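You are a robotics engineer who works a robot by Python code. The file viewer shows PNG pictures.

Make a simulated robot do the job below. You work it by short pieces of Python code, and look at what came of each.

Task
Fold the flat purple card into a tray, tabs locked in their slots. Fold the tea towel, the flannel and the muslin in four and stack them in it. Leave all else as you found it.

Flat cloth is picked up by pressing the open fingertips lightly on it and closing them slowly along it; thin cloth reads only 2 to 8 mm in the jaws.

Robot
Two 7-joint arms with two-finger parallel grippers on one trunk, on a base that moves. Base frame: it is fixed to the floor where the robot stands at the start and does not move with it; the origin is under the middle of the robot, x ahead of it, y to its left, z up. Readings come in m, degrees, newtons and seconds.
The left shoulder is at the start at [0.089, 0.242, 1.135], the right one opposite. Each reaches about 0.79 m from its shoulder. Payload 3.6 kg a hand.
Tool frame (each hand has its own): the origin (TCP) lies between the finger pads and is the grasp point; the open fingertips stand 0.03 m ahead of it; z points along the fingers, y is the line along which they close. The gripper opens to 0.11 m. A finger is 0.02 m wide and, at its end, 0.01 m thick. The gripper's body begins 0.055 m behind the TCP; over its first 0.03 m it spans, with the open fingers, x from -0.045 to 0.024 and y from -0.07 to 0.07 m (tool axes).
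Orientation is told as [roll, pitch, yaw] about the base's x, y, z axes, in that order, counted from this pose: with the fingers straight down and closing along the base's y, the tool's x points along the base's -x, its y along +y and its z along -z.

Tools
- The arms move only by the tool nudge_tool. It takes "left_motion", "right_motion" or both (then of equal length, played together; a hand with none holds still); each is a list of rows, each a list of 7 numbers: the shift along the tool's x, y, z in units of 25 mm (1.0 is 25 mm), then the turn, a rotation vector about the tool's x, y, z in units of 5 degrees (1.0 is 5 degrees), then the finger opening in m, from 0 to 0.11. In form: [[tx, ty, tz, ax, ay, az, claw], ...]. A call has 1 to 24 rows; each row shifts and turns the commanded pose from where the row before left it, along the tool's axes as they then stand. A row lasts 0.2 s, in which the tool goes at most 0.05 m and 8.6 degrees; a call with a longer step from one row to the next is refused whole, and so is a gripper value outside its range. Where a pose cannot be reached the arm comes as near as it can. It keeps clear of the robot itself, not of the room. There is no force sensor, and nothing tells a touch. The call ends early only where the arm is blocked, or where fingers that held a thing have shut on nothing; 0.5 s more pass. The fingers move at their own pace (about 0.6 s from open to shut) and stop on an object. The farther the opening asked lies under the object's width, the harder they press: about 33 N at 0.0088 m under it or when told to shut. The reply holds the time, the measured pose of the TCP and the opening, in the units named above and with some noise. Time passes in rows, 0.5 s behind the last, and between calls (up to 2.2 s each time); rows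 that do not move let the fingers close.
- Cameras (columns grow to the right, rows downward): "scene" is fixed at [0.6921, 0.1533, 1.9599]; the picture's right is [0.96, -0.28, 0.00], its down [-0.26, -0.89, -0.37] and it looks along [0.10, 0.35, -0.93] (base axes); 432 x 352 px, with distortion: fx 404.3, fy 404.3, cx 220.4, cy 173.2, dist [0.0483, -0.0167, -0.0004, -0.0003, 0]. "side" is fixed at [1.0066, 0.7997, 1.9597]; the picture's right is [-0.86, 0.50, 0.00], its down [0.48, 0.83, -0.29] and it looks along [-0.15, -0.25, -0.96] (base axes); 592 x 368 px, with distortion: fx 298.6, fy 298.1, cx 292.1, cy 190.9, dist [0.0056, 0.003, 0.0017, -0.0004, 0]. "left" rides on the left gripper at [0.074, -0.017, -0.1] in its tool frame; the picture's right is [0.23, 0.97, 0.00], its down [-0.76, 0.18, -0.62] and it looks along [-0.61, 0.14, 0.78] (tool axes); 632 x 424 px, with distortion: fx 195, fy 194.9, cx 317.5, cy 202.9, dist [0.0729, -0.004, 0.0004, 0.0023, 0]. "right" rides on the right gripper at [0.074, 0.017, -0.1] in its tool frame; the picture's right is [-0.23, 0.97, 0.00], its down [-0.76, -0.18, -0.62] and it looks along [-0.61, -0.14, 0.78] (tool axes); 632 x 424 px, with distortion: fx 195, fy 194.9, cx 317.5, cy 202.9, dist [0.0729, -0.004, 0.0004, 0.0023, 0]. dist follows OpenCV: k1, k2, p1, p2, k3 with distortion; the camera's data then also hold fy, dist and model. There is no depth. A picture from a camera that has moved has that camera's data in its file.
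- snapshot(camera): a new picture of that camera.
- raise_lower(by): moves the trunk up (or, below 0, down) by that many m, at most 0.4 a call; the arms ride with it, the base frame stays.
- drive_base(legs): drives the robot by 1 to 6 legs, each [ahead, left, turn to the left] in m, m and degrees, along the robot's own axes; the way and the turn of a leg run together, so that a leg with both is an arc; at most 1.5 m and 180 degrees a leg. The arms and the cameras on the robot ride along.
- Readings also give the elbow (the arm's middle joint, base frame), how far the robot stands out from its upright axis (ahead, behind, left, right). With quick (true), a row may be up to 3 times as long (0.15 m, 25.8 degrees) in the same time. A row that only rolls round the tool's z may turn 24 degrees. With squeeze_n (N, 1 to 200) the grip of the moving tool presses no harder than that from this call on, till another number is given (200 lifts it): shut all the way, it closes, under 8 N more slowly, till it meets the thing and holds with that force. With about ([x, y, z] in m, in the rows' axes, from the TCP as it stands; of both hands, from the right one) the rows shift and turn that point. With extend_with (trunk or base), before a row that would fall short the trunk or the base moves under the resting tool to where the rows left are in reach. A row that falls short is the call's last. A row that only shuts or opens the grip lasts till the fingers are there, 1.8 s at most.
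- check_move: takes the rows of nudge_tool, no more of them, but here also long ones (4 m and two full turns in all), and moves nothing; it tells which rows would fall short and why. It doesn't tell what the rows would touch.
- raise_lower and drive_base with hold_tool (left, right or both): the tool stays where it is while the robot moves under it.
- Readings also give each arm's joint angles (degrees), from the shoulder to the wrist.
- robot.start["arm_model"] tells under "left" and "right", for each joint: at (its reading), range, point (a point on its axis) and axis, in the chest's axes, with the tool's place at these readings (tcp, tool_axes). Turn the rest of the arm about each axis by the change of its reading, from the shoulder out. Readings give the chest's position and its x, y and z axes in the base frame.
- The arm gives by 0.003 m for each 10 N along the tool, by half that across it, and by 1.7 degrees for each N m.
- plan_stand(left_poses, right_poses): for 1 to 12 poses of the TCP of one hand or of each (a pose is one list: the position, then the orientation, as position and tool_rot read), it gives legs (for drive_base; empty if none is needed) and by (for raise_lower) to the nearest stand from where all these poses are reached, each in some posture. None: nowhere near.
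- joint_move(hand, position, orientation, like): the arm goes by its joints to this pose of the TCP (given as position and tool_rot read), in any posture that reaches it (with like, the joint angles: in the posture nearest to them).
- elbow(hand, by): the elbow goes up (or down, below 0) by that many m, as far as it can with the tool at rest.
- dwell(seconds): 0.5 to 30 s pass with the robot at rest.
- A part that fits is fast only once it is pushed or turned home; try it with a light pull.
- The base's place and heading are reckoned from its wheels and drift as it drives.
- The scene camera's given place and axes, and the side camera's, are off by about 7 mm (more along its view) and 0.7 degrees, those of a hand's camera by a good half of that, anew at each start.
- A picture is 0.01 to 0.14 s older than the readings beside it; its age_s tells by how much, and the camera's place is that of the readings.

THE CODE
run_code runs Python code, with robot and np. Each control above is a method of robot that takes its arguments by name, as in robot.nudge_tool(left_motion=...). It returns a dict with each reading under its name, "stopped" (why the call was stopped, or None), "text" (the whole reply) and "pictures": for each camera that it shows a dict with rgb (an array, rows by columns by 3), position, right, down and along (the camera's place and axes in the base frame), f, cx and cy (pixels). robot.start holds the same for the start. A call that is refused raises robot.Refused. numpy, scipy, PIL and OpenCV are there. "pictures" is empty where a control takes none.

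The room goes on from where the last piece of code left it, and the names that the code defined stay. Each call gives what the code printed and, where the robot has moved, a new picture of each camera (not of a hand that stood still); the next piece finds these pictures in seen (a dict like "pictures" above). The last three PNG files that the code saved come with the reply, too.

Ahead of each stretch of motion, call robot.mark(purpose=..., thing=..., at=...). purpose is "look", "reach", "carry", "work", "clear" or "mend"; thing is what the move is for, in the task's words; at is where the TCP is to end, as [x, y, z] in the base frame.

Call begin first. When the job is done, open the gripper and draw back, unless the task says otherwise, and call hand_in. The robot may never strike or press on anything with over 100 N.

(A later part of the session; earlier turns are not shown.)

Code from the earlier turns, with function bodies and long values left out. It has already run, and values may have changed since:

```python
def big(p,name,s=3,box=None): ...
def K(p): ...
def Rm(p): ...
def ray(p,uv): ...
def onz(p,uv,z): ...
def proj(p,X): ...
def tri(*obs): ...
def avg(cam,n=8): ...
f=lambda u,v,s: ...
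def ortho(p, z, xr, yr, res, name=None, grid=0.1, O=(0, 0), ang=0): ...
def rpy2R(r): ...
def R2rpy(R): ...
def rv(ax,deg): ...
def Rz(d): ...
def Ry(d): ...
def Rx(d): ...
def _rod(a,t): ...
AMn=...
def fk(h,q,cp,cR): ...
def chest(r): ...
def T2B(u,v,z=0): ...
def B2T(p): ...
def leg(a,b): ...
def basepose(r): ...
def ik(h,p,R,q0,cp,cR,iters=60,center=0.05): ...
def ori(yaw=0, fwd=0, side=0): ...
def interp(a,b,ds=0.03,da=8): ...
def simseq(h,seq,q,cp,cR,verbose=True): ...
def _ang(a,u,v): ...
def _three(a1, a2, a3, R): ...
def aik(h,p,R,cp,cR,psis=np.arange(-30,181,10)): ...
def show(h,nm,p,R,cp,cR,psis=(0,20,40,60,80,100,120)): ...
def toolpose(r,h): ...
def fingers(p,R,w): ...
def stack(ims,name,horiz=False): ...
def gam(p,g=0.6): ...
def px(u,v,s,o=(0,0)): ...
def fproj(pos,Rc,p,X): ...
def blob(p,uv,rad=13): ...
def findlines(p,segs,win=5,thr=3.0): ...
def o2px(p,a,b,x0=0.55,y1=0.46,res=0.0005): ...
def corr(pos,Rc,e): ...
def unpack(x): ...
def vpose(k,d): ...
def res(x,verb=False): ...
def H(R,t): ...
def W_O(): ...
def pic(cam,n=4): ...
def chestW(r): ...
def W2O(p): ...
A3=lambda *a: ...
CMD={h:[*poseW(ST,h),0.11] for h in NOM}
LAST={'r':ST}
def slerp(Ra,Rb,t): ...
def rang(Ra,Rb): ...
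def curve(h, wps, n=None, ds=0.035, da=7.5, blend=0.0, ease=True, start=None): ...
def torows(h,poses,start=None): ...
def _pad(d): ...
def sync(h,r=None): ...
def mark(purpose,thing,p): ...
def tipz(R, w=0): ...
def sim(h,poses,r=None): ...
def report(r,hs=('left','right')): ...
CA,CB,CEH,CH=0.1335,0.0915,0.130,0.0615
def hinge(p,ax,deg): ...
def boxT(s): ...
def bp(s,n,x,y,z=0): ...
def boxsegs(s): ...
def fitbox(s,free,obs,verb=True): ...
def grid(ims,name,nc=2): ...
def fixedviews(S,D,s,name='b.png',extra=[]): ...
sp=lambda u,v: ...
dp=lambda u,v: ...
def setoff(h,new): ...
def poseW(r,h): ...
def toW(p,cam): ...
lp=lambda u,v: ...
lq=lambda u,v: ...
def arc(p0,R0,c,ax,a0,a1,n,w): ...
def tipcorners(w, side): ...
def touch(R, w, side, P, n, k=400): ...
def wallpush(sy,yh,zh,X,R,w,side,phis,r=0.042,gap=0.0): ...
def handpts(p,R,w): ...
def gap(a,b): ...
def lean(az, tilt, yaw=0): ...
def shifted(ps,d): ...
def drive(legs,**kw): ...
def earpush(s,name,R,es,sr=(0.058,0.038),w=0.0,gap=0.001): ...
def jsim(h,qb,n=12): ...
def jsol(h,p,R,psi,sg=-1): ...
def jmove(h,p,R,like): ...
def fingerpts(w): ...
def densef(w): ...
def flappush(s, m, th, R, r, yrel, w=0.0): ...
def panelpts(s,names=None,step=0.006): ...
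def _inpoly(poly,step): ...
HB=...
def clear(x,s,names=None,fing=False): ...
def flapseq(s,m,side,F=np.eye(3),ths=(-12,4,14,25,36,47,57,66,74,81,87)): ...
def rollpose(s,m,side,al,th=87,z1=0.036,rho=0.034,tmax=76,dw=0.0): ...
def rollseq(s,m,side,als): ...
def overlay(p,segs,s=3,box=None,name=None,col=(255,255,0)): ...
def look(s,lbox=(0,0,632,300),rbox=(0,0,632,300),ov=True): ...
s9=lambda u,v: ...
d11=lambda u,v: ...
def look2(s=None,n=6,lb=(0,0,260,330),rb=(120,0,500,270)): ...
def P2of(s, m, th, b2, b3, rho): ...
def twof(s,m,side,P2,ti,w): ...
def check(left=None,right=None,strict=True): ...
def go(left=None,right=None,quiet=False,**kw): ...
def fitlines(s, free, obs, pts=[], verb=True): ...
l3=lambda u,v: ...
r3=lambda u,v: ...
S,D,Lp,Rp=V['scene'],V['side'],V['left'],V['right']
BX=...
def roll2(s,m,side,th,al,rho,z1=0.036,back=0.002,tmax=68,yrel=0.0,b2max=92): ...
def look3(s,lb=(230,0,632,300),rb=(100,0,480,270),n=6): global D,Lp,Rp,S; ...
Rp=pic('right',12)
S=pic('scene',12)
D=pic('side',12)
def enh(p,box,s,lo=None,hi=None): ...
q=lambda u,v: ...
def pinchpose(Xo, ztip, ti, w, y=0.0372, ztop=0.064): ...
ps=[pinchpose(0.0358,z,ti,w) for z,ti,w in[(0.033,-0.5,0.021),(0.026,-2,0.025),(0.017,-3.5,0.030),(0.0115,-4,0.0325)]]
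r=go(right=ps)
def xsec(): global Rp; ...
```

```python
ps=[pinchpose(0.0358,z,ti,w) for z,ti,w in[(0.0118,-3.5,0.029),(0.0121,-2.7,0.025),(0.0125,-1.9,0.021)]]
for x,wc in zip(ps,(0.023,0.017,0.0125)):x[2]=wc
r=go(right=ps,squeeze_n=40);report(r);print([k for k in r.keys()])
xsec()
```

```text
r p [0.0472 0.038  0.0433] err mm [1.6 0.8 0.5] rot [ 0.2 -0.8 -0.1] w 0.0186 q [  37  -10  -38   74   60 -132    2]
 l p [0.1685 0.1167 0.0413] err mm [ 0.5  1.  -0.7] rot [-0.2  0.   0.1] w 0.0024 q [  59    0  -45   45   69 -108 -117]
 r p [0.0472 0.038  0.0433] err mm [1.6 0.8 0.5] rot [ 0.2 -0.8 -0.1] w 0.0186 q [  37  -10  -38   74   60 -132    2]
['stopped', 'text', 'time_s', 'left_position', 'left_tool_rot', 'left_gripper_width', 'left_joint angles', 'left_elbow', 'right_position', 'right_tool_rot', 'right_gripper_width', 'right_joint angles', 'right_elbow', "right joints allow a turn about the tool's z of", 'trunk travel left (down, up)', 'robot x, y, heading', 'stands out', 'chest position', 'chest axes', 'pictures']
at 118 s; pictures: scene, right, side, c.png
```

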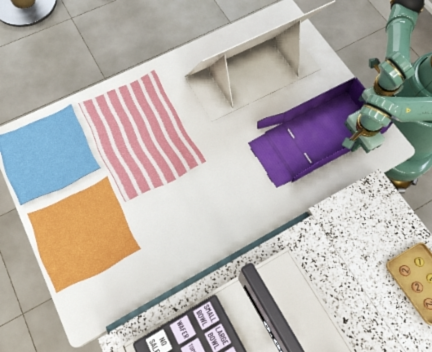

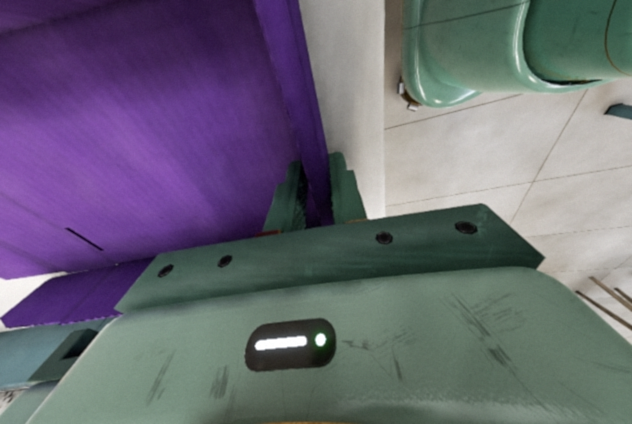

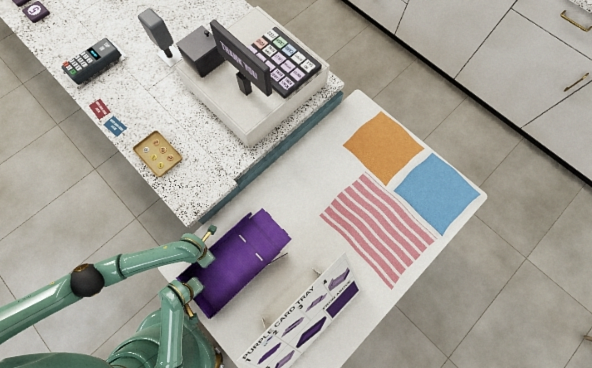

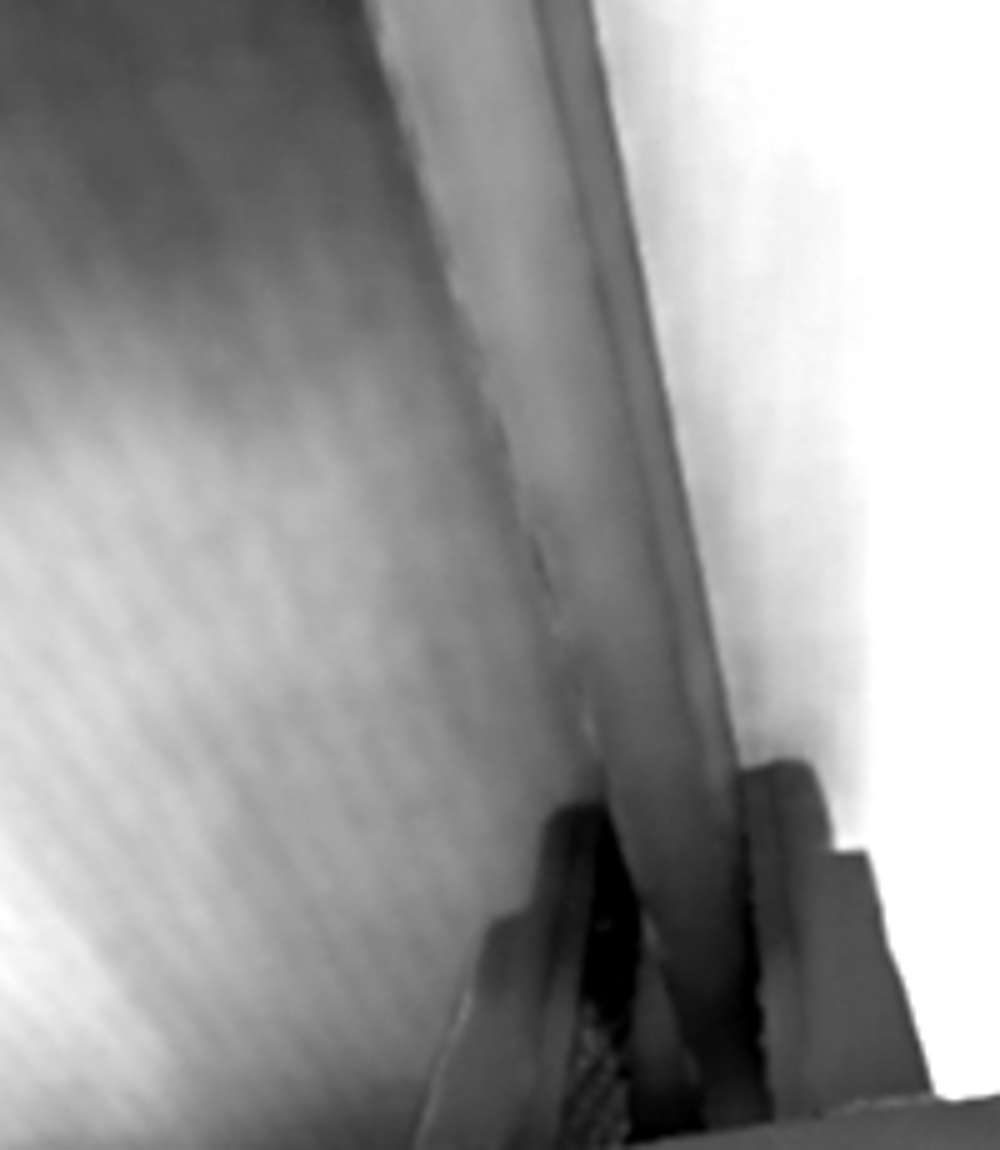

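```python
ps=[pinchpose(0.0364,z,ti,w) for z,ti,w in[(0.0128,-1.3,0.016),(0.013,-0.6,0.012),(0.013,0,0.009)]]
for x,wc in zip(ps,(0.006,0.0,0.0)):x[2]=wc
r=go(right=ps,squeeze_n=40);report(r);print(r['text'])
xsec()
```

```text
r p [0.042  0.0373 0.0432] err mm [1.1 0.1 0.2] rot [ 0.3  0.7 -0.2] w 0.0087 q [  36  -10  -38   76   60 -132    2]
 l p [0.1686 0.116  0.0416] err mm [ 0.6  0.4 -0.4] rot [-0.1 -0.1  0.1] w 0.0024 q [  59    0  -45   46   69 -108 -117]
 r p [0.042  0.0373 0.0432] err mm [1.1 0.1 0.2] rot [ 0.3  0.7 -0.2] w 0.0087 q [  36  -10  -38   76   60 -132    2]
time_s: 118.9
left_position: [1.2142, 0.5475, 0.8476]
left_tool_rot: [0.1, 0.1, 11.4]
left_gripper_width: 0.0024
left_joint angles: [59.1, -0.2, -44.9, 45.7, 68.9, -108.2, -117.1]
left_elbow: [1.4952, 0.48, 1.066]
right_position: [1.3258, 0.649, 0.8372]
right_tool_rot: [0.7, -0.3, -78.7]
right_gripper_width: 0.0087
right_joint angles: [35.5, -10.1, -38.4, 75.6, 60.4, -132.5, 2.2]
right_elbow: [1.493, 0.88, 0.983]
right joints allow a turn about the tool's z of: [20.0, -180.0]
trunk travel left (down, up): [-0.352, 0.412]
robot x, y, heading: [1.7527, 0.7691, -166.4]
stands out: [0.68, 0.29, 0.31, 0.3]
chest position: [1.7166, 0.7596, 1.2383]
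chest axes: [[-0.9663, -0.2349, -0.1055], [0.2362, -0.9717, 0.0001], [-0.1025, -0.0249, 0.9944]]
at 119 s; pictures: scene, right, side, c.png
```

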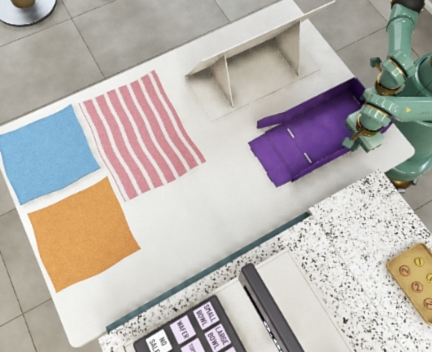

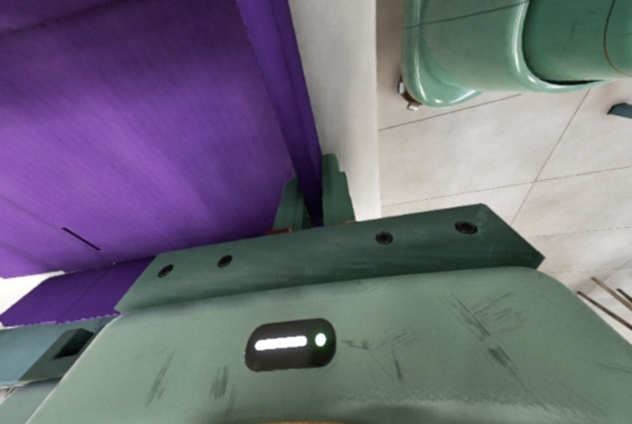

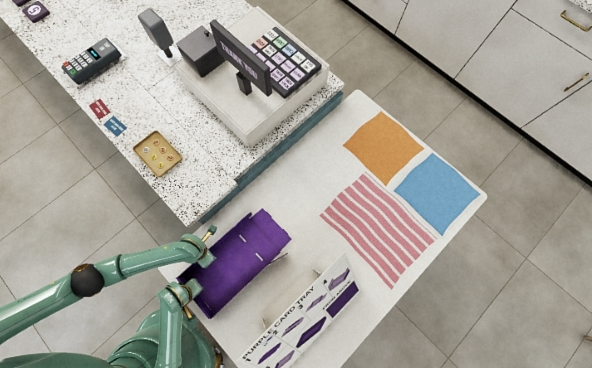

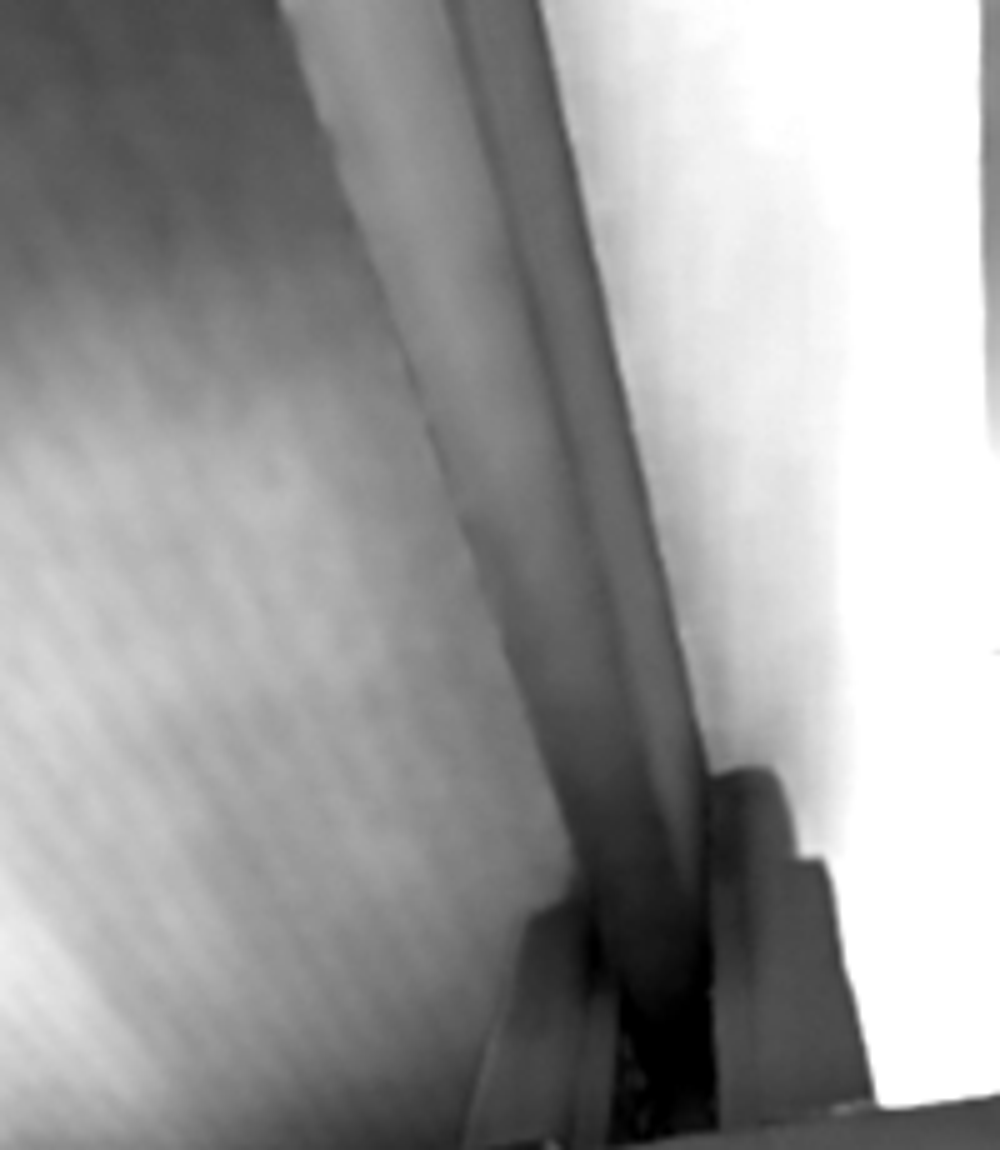

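```python
p0,R0,_=CMD['right'];p0=A3(0.0415,0.0372,0.043)
ps=[[p0+A3(0,0,dz),R0,0.0] for dz in(-0.001,-0.005,-0.009)]
mark('work','purple card: press the near tabs down',ps[-1][0])
r=go(right=ps,squeeze_n=18);report(r)
xsec()
```

```text
r p [0.042  0.0377 0.0408] err mm [0.5 0.5 6.8] rot [ 0.4  0.3 -0.1] w 0.0093 q [  36  -10  -39   75   60 -131    2]
 l p [0.1684 0.1162 0.0418] err mm [ 0.4  0.5 -0.2] rot [-0.1 -0.2  0.2] w 0.0024 q [  59    0  -45   45   69 -108 -117]
 r p [0.042  0.0377 0.0408] err mm [0.5 0.5 6.8] rot [ 0.4  0.3 -0.1] w 0.0093 q [  36  -10  -39   75   60 -131    2]
at 120 s; pictures: scene, side, c.png
```

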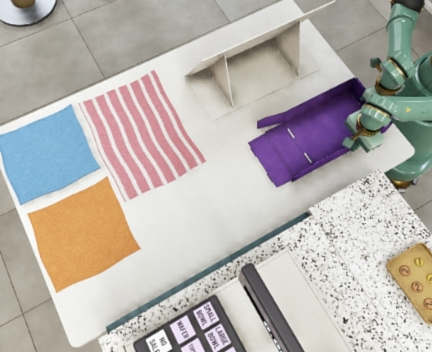

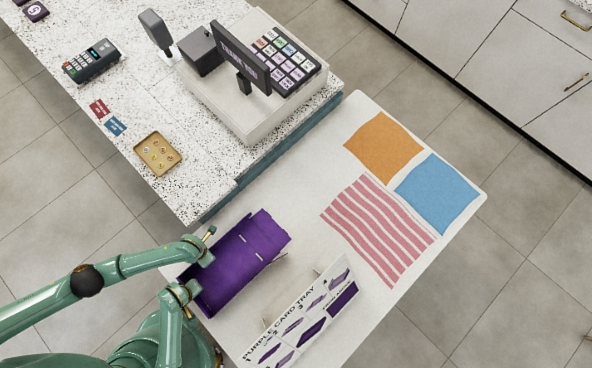

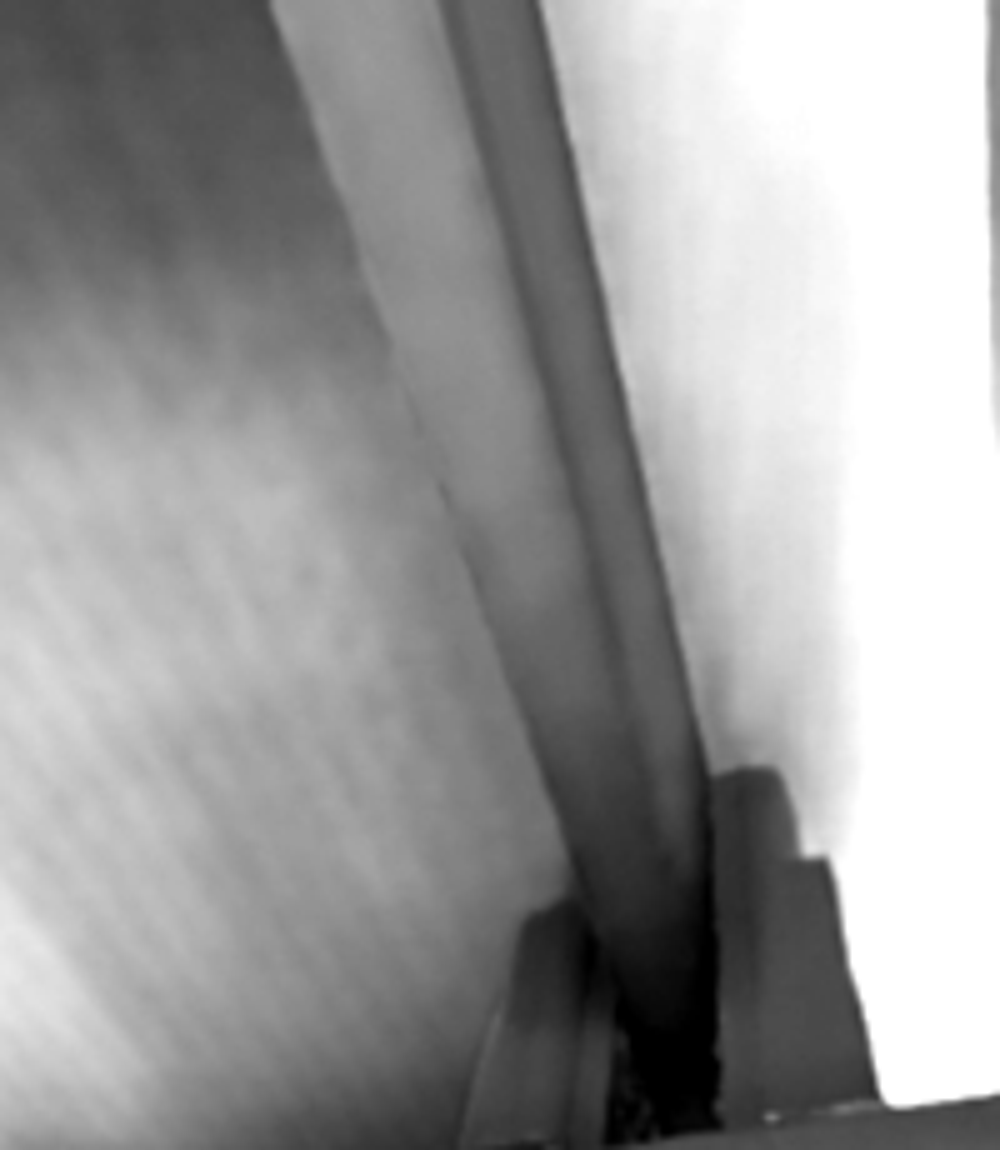

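```python
ps=[[A3(0.0418,0.0372,0.040),R0,0.013],[A3(0.0455,0.033,0.042),R0,0.024],[A3(0.0485,0.029,0.043),R0,0.030]]
mark('work','purple card: check that the near tabs hold',ps[-1][0])
r=go(right=ps);report(r)
xsec();look3(BX)
```

```text
r p [0.0491 0.0294 0.0424] err mm [ 0.6  0.4 -0.6] rot [ 0.1  0.3 -0.1] w 0.0303 q [  36   -9  -38   75   60 -132    1]
 l p [0.1684 0.1162 0.0413] err mm [ 0.4  0.5 -0.7] rot [-0.2  0.1  0. ] w 0.0024 q [  59    0  -45   45   69 -108 -117]
 r p [0.0491 0.0294 0.0424] err mm [ 0.6  0.4 -0.6] rot [ 0.1  0.3 -0.1] w 0.0303 q [  36   -9  -38   75   60 -132    1]
at 121 s; pictures: scene, right, side, c.png, b.png, d.png
```

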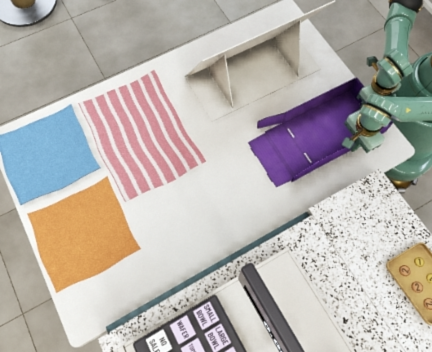

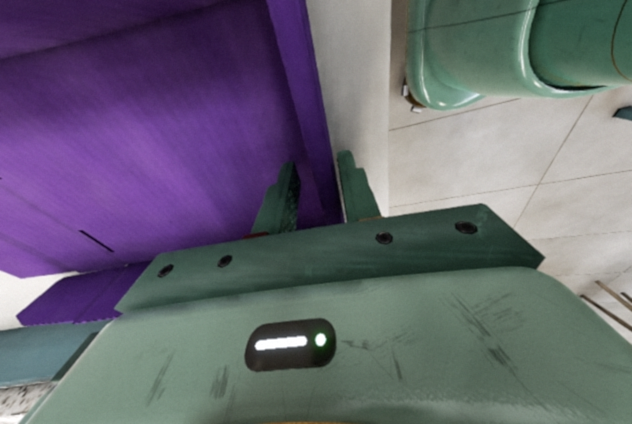

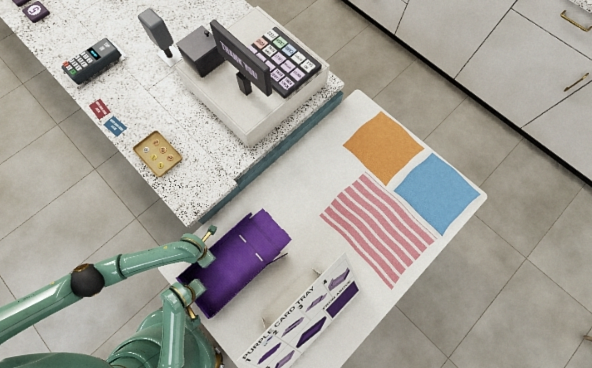

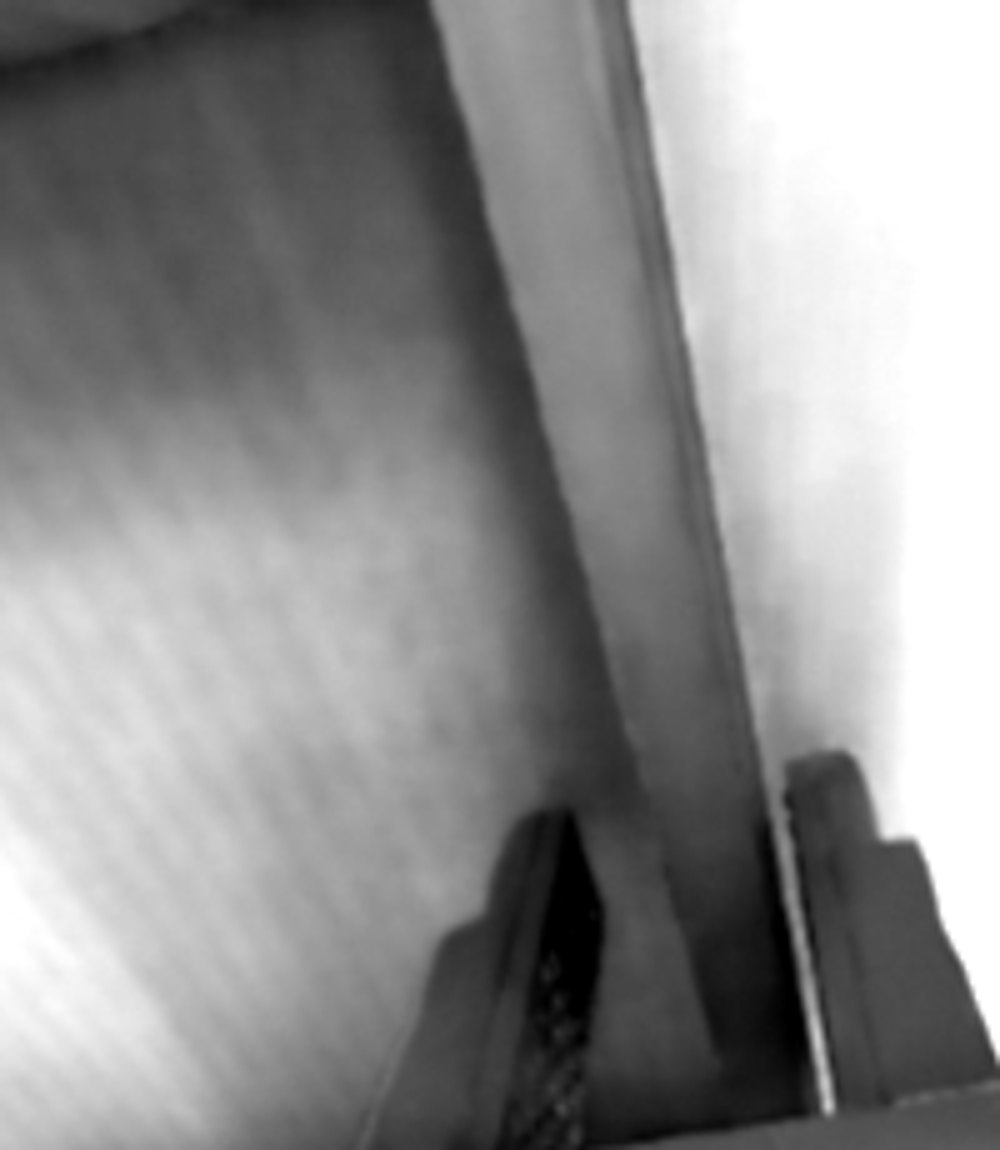

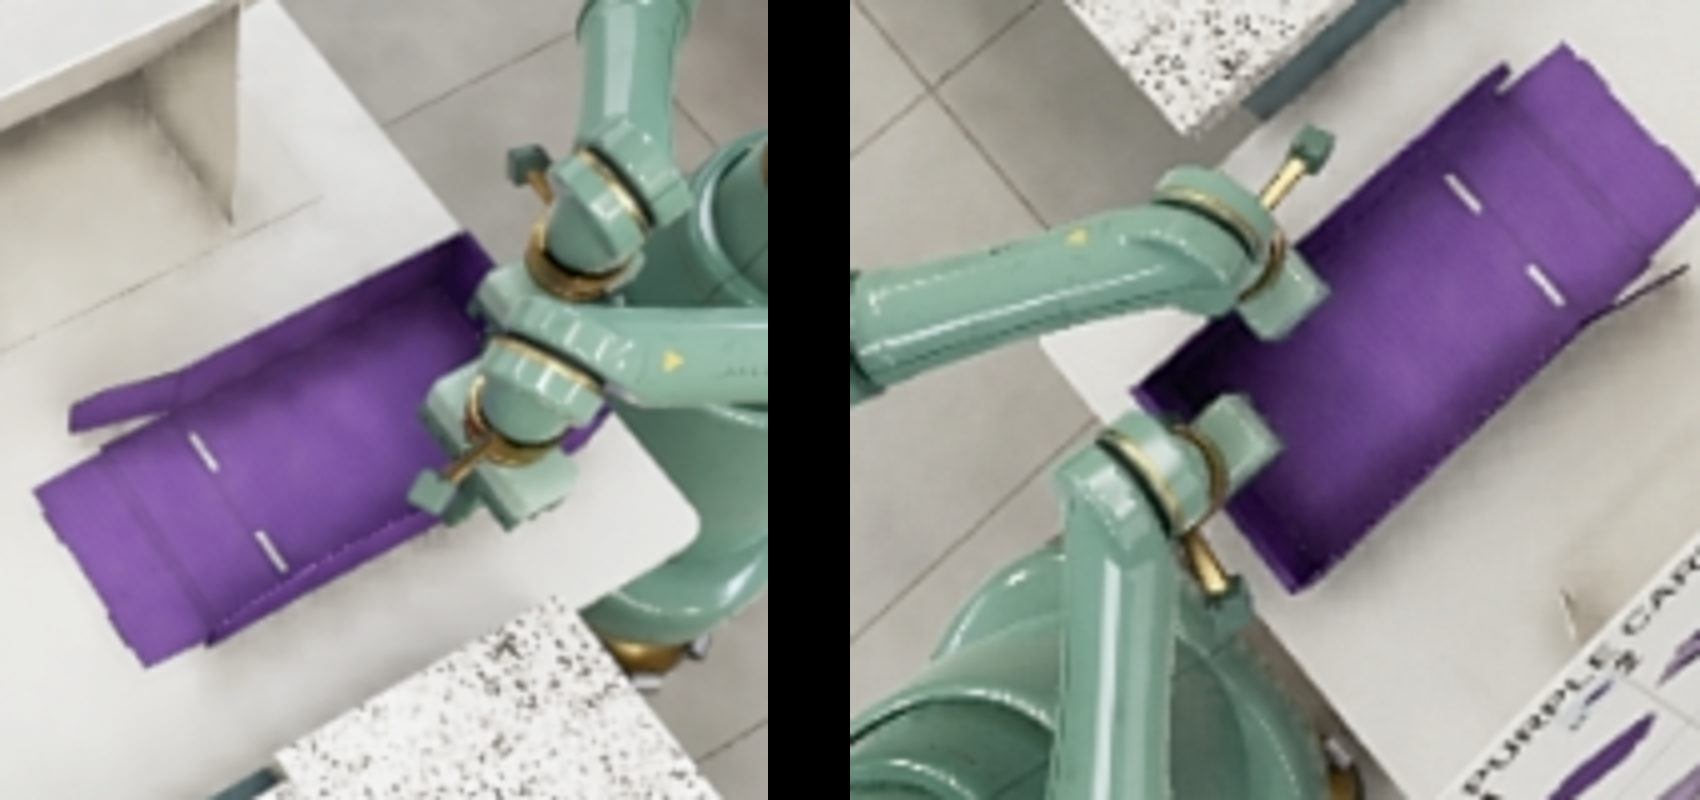

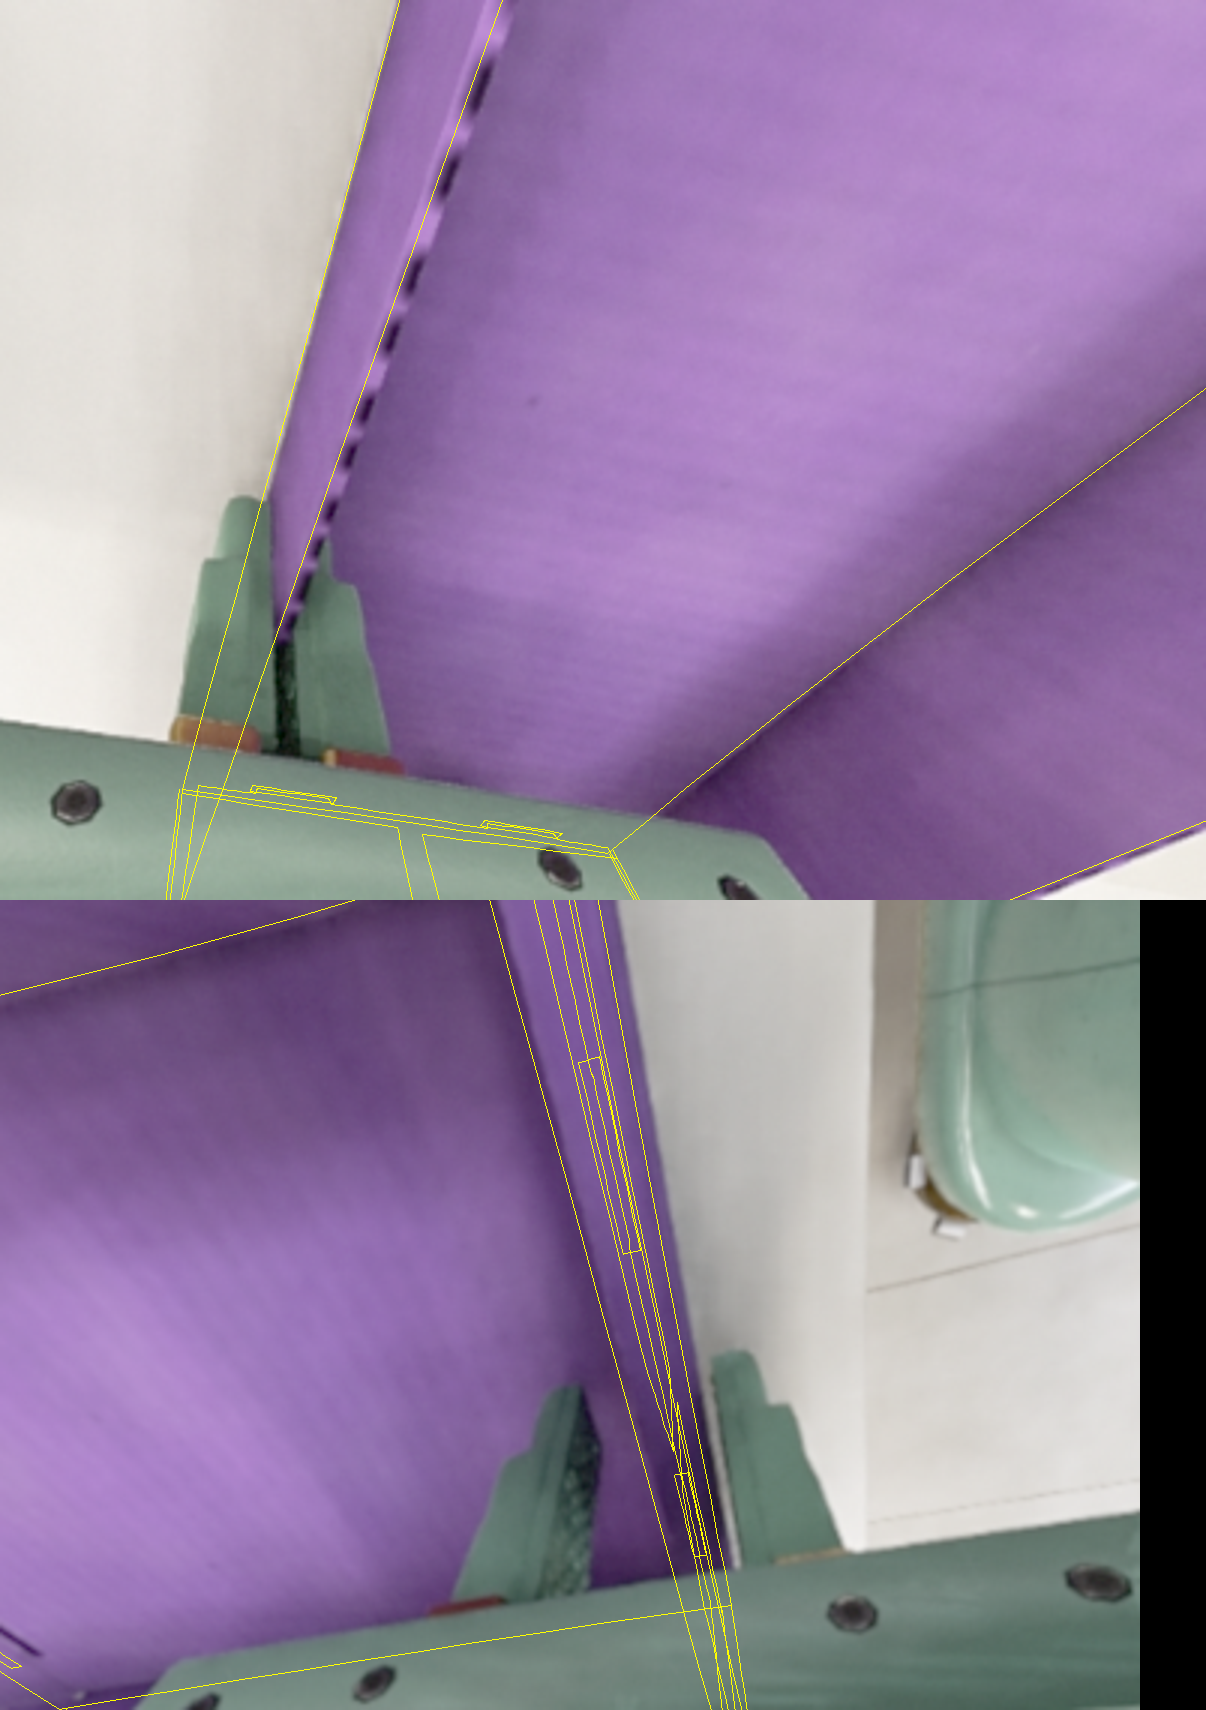

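```python
BX.update(x=0.171,y=0.0262,yaw=-0.3,wR=88,sN=90,iN=90)
stack([overlay(gam(Lp,0.6),boxsegs(BX),2.5),overlay(gam(Rp,0.6),boxsegs(BX),3,(0,0,500,280))],'d.png')
fixedviews(S,D,BX)
print(AMn['left']['rng'],AMn['right']['rng']);print(HB)
```

```text
[[ -66.  170.]
 [ -23.  147.]
 [-147.  147.]
 [   2.  144.]
 [-164.  164.]
 [-164.  164.]
 [-172.  172.]] [[ -66.  170.]
 [ -23.  147.]
 [-147.  147.]
 [   2.  144.]
 [-164.  164.]
 [-164.  164.]
 [-172.  172.]]
{'body': ((-0.024, -0.058, -0.115), (0.024, 0.058, -0.055)), 'block': ((-0.046, -0.02, -0.115), (-0.024, 0.02, -0.07)), 'cam': ((0.058, -0.035, -0.125), (0.098, 0.035, -0.088)), 'wrist': ((-0.04, -0.04, -0.24), (0.04, 0.04, -0.115))}
at 121 s; pictures: d.png, b.png
```

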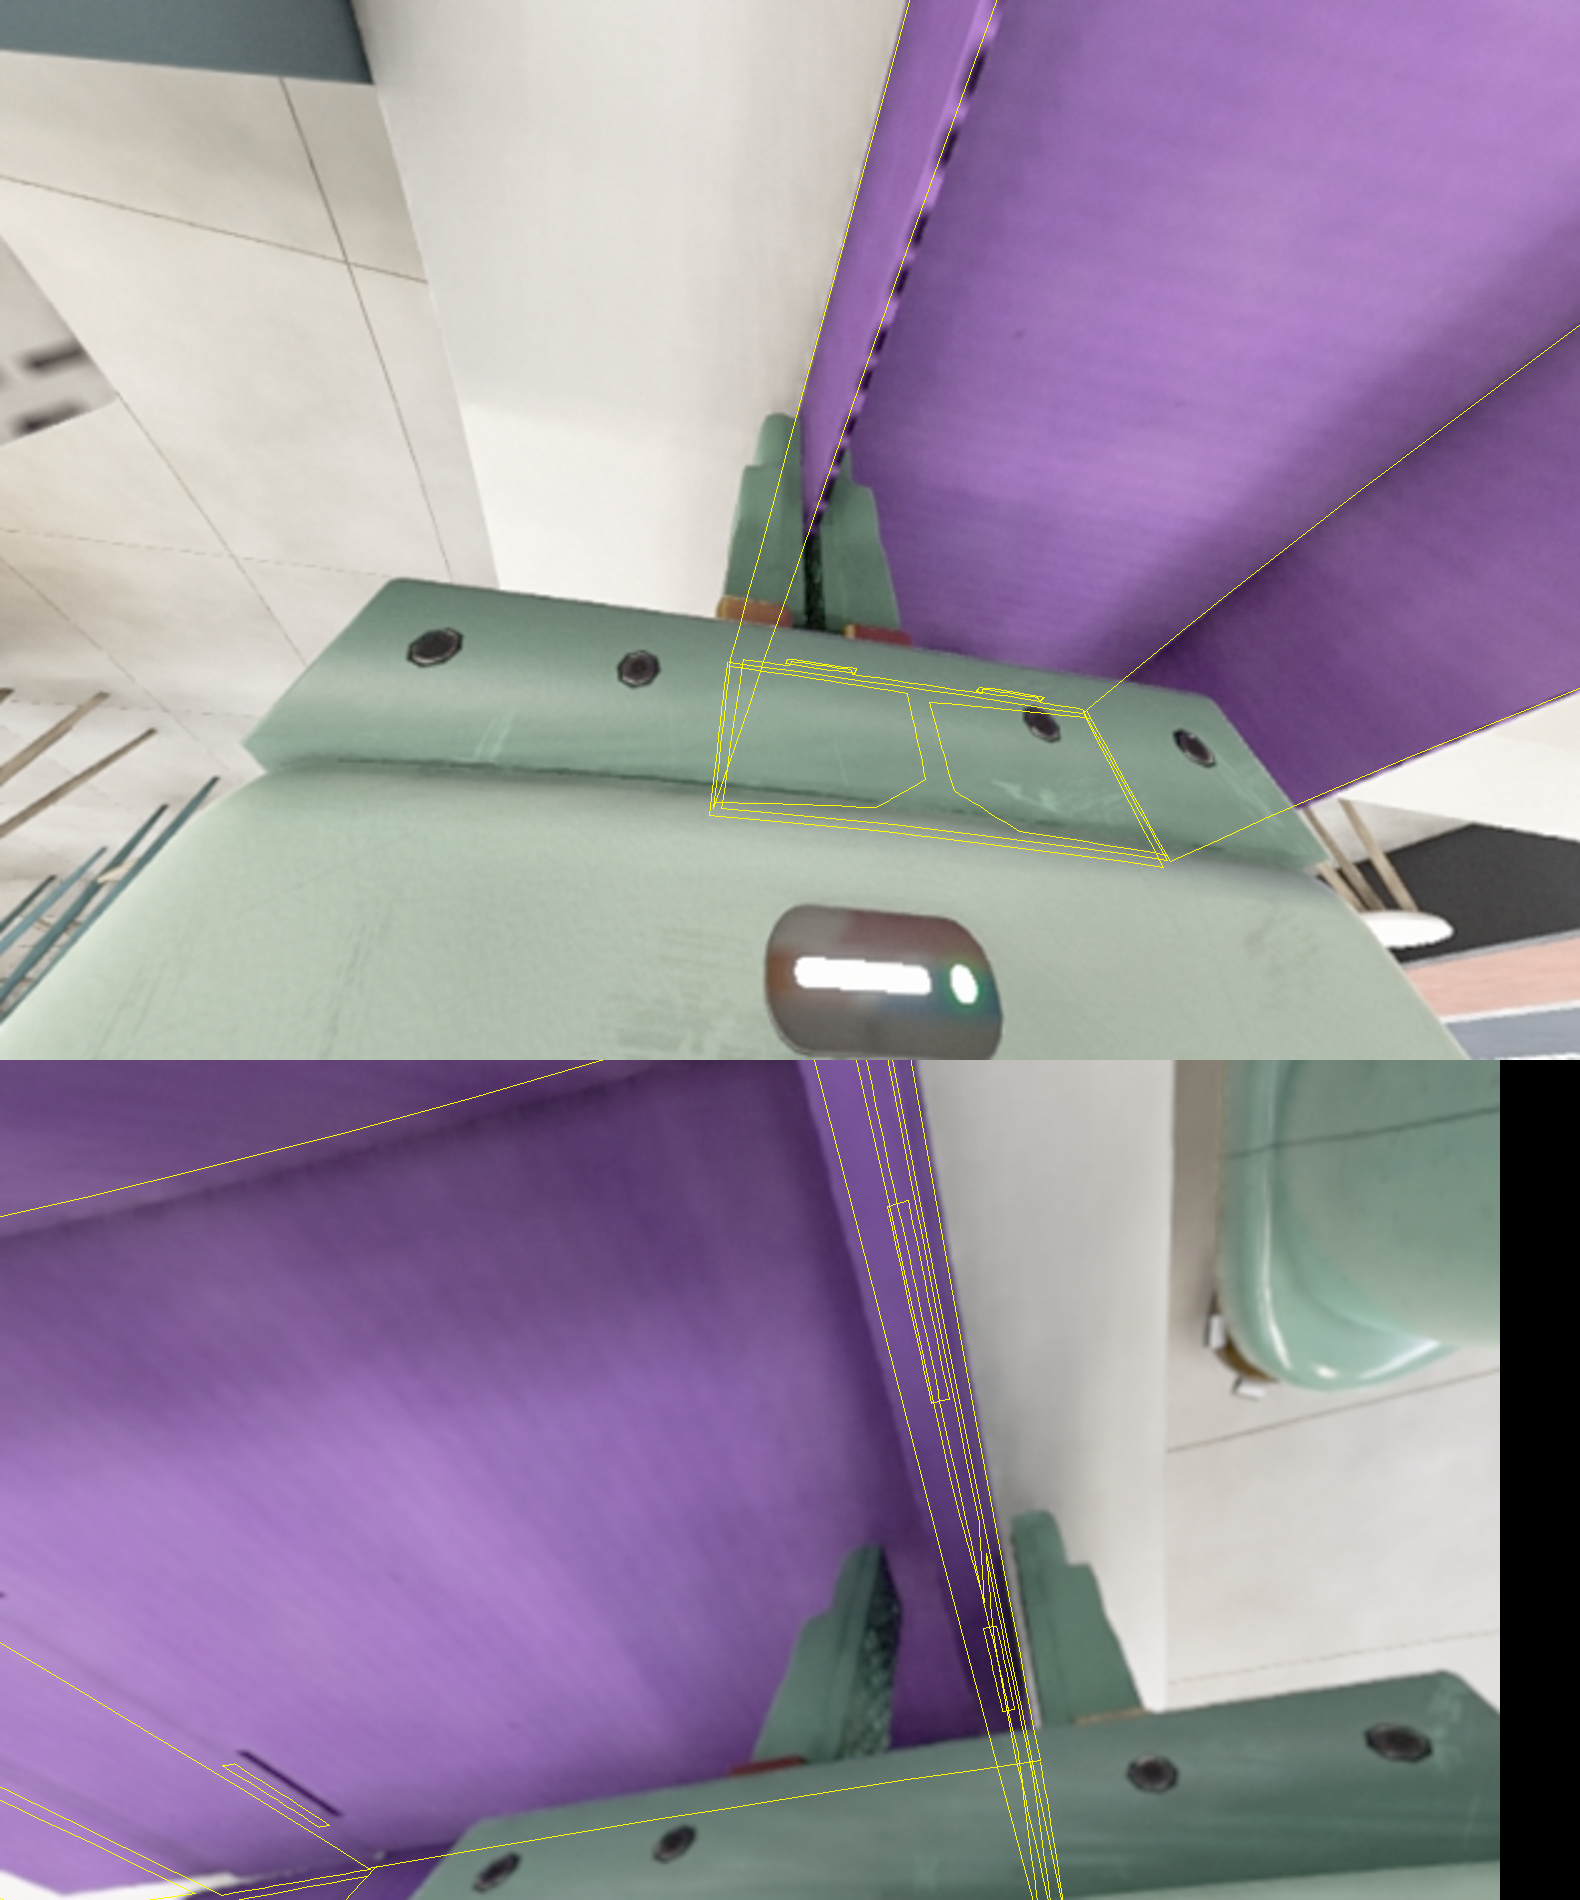

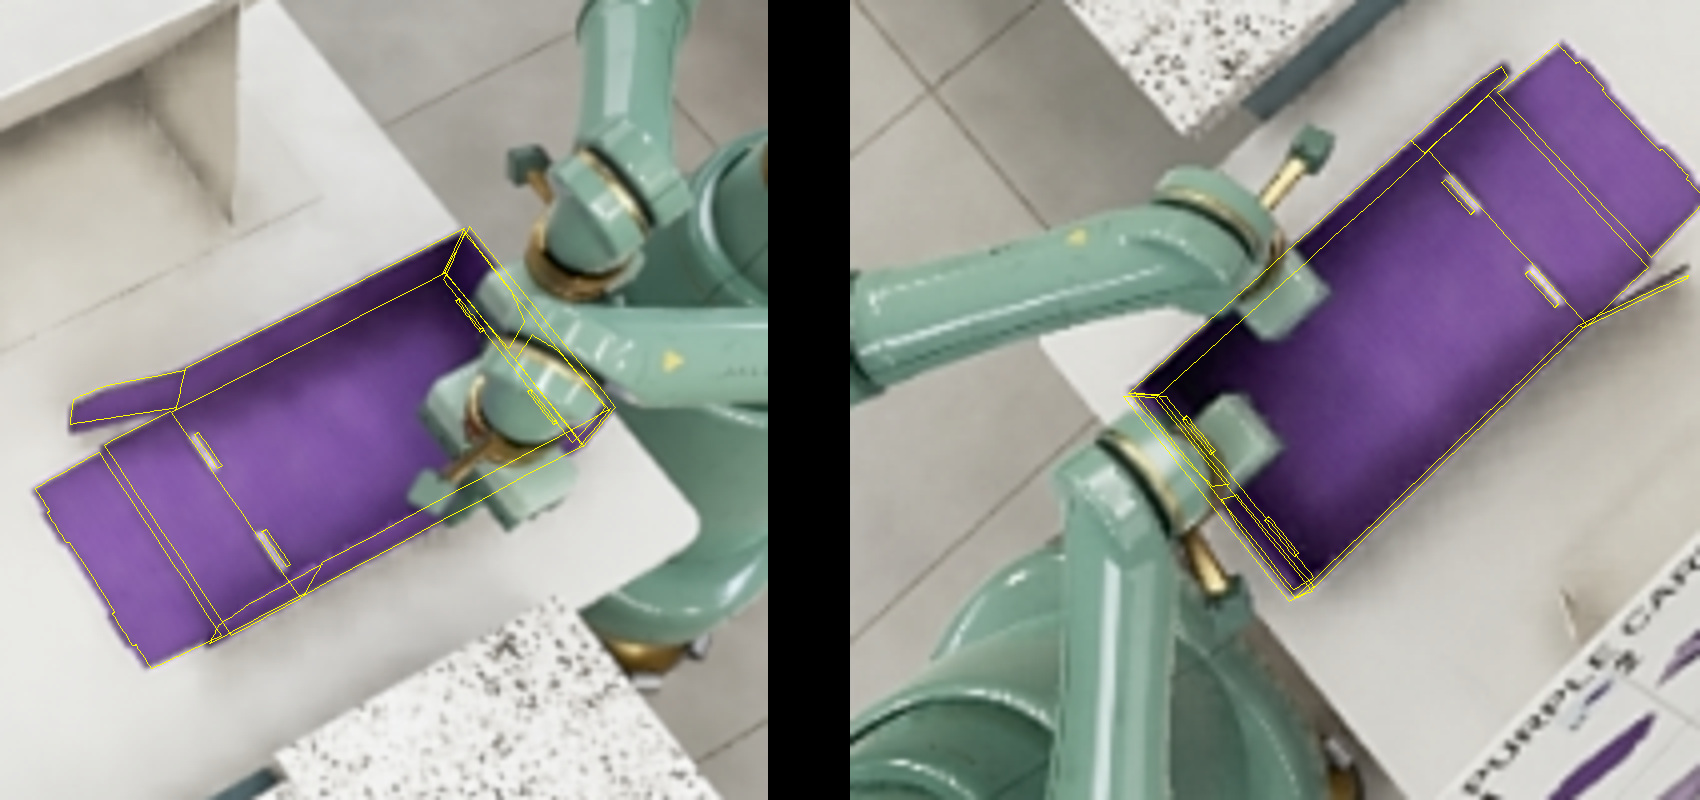

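```python
def boxat(E,psi,s):
    a=np.radians(psi);return dict(s,x=E[0]+0.1298*np.cos(a),y=E[1]+0.1298*np.sin(a),yaw=psi)
B2=boxat((0.155,-0.06),120,dict(BX,wL=88,wR=88))
def rollF(s,th,al,rho,ti=None,w=None,back=0.001,z1=0.036,side=-1,b2max=95):
    m='F';b2=min(al,b2max);T=boxT(dict(s,oF=th,sF=b2,iF=al-b2));f=-T['base'][:3,0]
    P2=(T['iF']@[0.196+rho,0,-0.0018,1])[:3];P1=(T['oF']@[CA+z1,0,-0.0018-back,1])[:3];c=P2-P1
    if ti is None:ti=min(np.degrees(np.arctan2(c[2],c@f)),68);w=np.linalg.norm(c)
    if w is None:
        w=(c@f)/np.cos(np.radians(ti))+max(0,-np.tan(np.radians(ti)))*(0.064-P2[2])
    x=twof(s,m,side,P2,ti,w)
    if 180-th-al+ti>90:
        n=-T['iF'][:3,2];up=x[1][:,1]*np.sign(x[1][2,1]);x[0]=x[0]-n*min(0,0.009*(up@n))
    return x,ti
RE=ori(-150,0,0)
eR=earpush(B2,'eRF',RE,[-32,-10,15,40,65,90,115,138,160],sr=(0.058,0.032))
eL=earpush(B2,'eLF',RE,[-14,10,35,60,85,110,135,160],sr=(0.058,0.032))
fl=[rollF(B2,th,0,0.054,np.interp(th,[-12,30,90],[80,76,68]),np.interp(th,[-12,20,90],[0.0,0.02,0.078]))[0] for th in(-12,0,12,25,38,51,64,77,88)]
ro=[]
for al in range(0,101,10):
    x,ti=rollF(B2,90,al,0.054);ro.append(x);print(al,round(ti,1),x[0].round(3),round(x[2],4),clear(x,dict(B2,oF=90,sF=al,iF=0,eLF=90,eRF=90)),handpts(*x)[:,2].min().round(3))
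for nm,ps in(('eR',eR),('eL',eL),('fl',fl),('ro',ro)):
    print(nm,[p[0].round(3).tolist() for p in ps]);sim('left',ps)
cp,cR=chestW(LAST['r'])
for nm,x in(('eR0',eR[0]),('eR8',eR[-1]),('eL0',eL[0]),('fl0',fl[0]),('fl8',fl[-1]),('ro9',ro[9])):show('left',nm,x[0],x[1],cp,cR,(20,50,80))
show('right','E',(0.155,-0.06,0.043),ori(210,0,0),cp,cR,(20,50,80))
print([(o[0],o[3].round(3)) for o in aik('right',A3(0.155,-0.06,0.043),ori(210,0,0),cp,cR,(0,40,80)) if o[2]>0 and o[1][5]<0])
```

```text
0 68 [-0.001  0.21   0.091] 0.0805 (0.084, 'body', 'iF') 0.035
10 68 [0.005 0.2   0.091] 0.0807 (0.086, 'body', 'iF') 0.034
20 68 [0.01  0.191 0.089] 0.0803 (0.087, 'body', 'iF') 0.032
30 68 [0.015 0.183 0.086] 0.0794 (0.079, 'body', 'oF') 0.029
40 62.4 [0.018 0.178 0.085] 0.0779 (0.075, 'body', 'oF') 0.029
50 55.5 [0.02  0.173 0.085] 0.0759 (0.072, 'body', 'oF') 0.03
60 48.5 [0.023 0.169 0.084] 0.0735 (0.07, 'body', 'oF') 0.03
70 41.4 [0.025 0.165 0.083] 0.0706 (0.067, 'body', 'oF') 0.031
80 34.1 [0.027 0.161 0.081] 0.0672 (0.065, 'body', 'oF') 0.032
90 26.5 [0.029 0.157 0.078] 0.0635 (0.063, 'body', 'oF') 0.033
100 19.1 [0.031 0.155 0.075] 0.0596 (0.061, 'body', 'oF') 0.034
eR [[0.122, 0.268, 0.062], [0.098, 0.27, 0.062], [0.073, 0.262, 0.063], [0.056, 0.245, 0.064], [0.048, 0.221, 0.065], [0.05, 0.192, 0.065], [0.06, 0.171, 0.065], [0.078, 0.158, 0.064], [0.101, 0.153, 0.064]]
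left [(-10, 130), (-10, 130), (-10, 130), (-10, 130), (-10, 130), (-10, 130), (-10, 130), (-10, 140), (-10, 140)]
eL [[-0.105, 0.151, 0.062], [-0.087, 0.169, 0.063], [-0.065, 0.178, 0.064], [-0.039, 0.175, 0.065], [-0.015, 0.161, 0.065], [0.001, 0.142, 0.065], [0.005, 0.118, 0.065], [-0.002, 0.093, 0.064]]
left [(30, 130), (30, 130), (30, 130), (30, 130), (30, 130), (20, 130), (-10, 140), (-10, 140)]
fl [[-0.047, 0.29, -0.028], [-0.05, 0.295, -0.008], [-0.05, 0.295, 0.014], [-0.048, 0.291, 0.036], [-0.042, 0.282, 0.056], [-0.035, 0.268, 0.073], [-0.025, 0.251, 0.085], [-0.013, 0.231, 0.092], [-0.002, 0.213, 0.093]]
left [(-10, 140), (-10, 140), (-10, 140), (-10, 140), (-10, 140), (-10, 130), (-10, 130), (-10, 130), (-10, 130)]
ro [[-0.001, 0.21, 0.091], [0.005, 0.2, 0.091], [0.01, 0.191, 0.089], [0.015, 0.183, 0.086], [0.018, 0.178, 0.085], [0.02, 0.173, 0.085], [0.023, 0.169, 0.084], [0.025, 0.165, 0.083], [0.027, 0.161, 0.081], [0.029, 0.157, 0.078], [0.031, 0.155, 0.075]]
left [(-10, 130), (-10, 130), (-10, 130), (-10, 130), (-10, 120), (-10, 120), (-10, 120), (-10, 120), (-10, 130), (-10, 130), (-10, 130)]
eR0
     20:74 68 -133 -90 | 50:74 85 -117 -84 | 80:74 97 -95 -84
     20:74 149 133 -8 | 80:74 -139 95 37
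eR8
     20:78 69 -137 -73 | 50:78 85 -120 -67 | 80:78 97 -97 -68
     20:78 146 137 2 | 80:78 -142 97 52
eL0
     50:125 90 -135 -32 | 80:125 86 -104 -32
     80:125 -159 104 82
fl0
     20:70 128 -100 -169
     20:70 -113 100 -51 | 50:70 -79 78 -48 | 80:70 -42 64 -59
fl8
     20:108 103 -84 -135 | 50:108 108 -53 -143 | 80:108 130 -25 -166
     20:108 -125 84 -3 | 50:108 -99 53 8 | 80:108 -62 25 0
ro9
     20:109 74 -116 -85 | 50:109 77 -92 -77 | 80:109 78 -66 -71
     50:109 -157 92 46 | 80:109 -137 66 71
E
     20:53 56 -117 -142 | 50:53 78 -107 -136 | 80:53 96 -91 -135
     20:53 157 117 -41 | 80:53 -137 91 -9
[(0, array([-0.119, -0.152,  0.229])), (40, array([-0.088, -0.217,  0.25 ])), (80, array([-0.053, -0.247,  0.31 ]))]
at 121 s; pictures: none, as the robot has not moved
```

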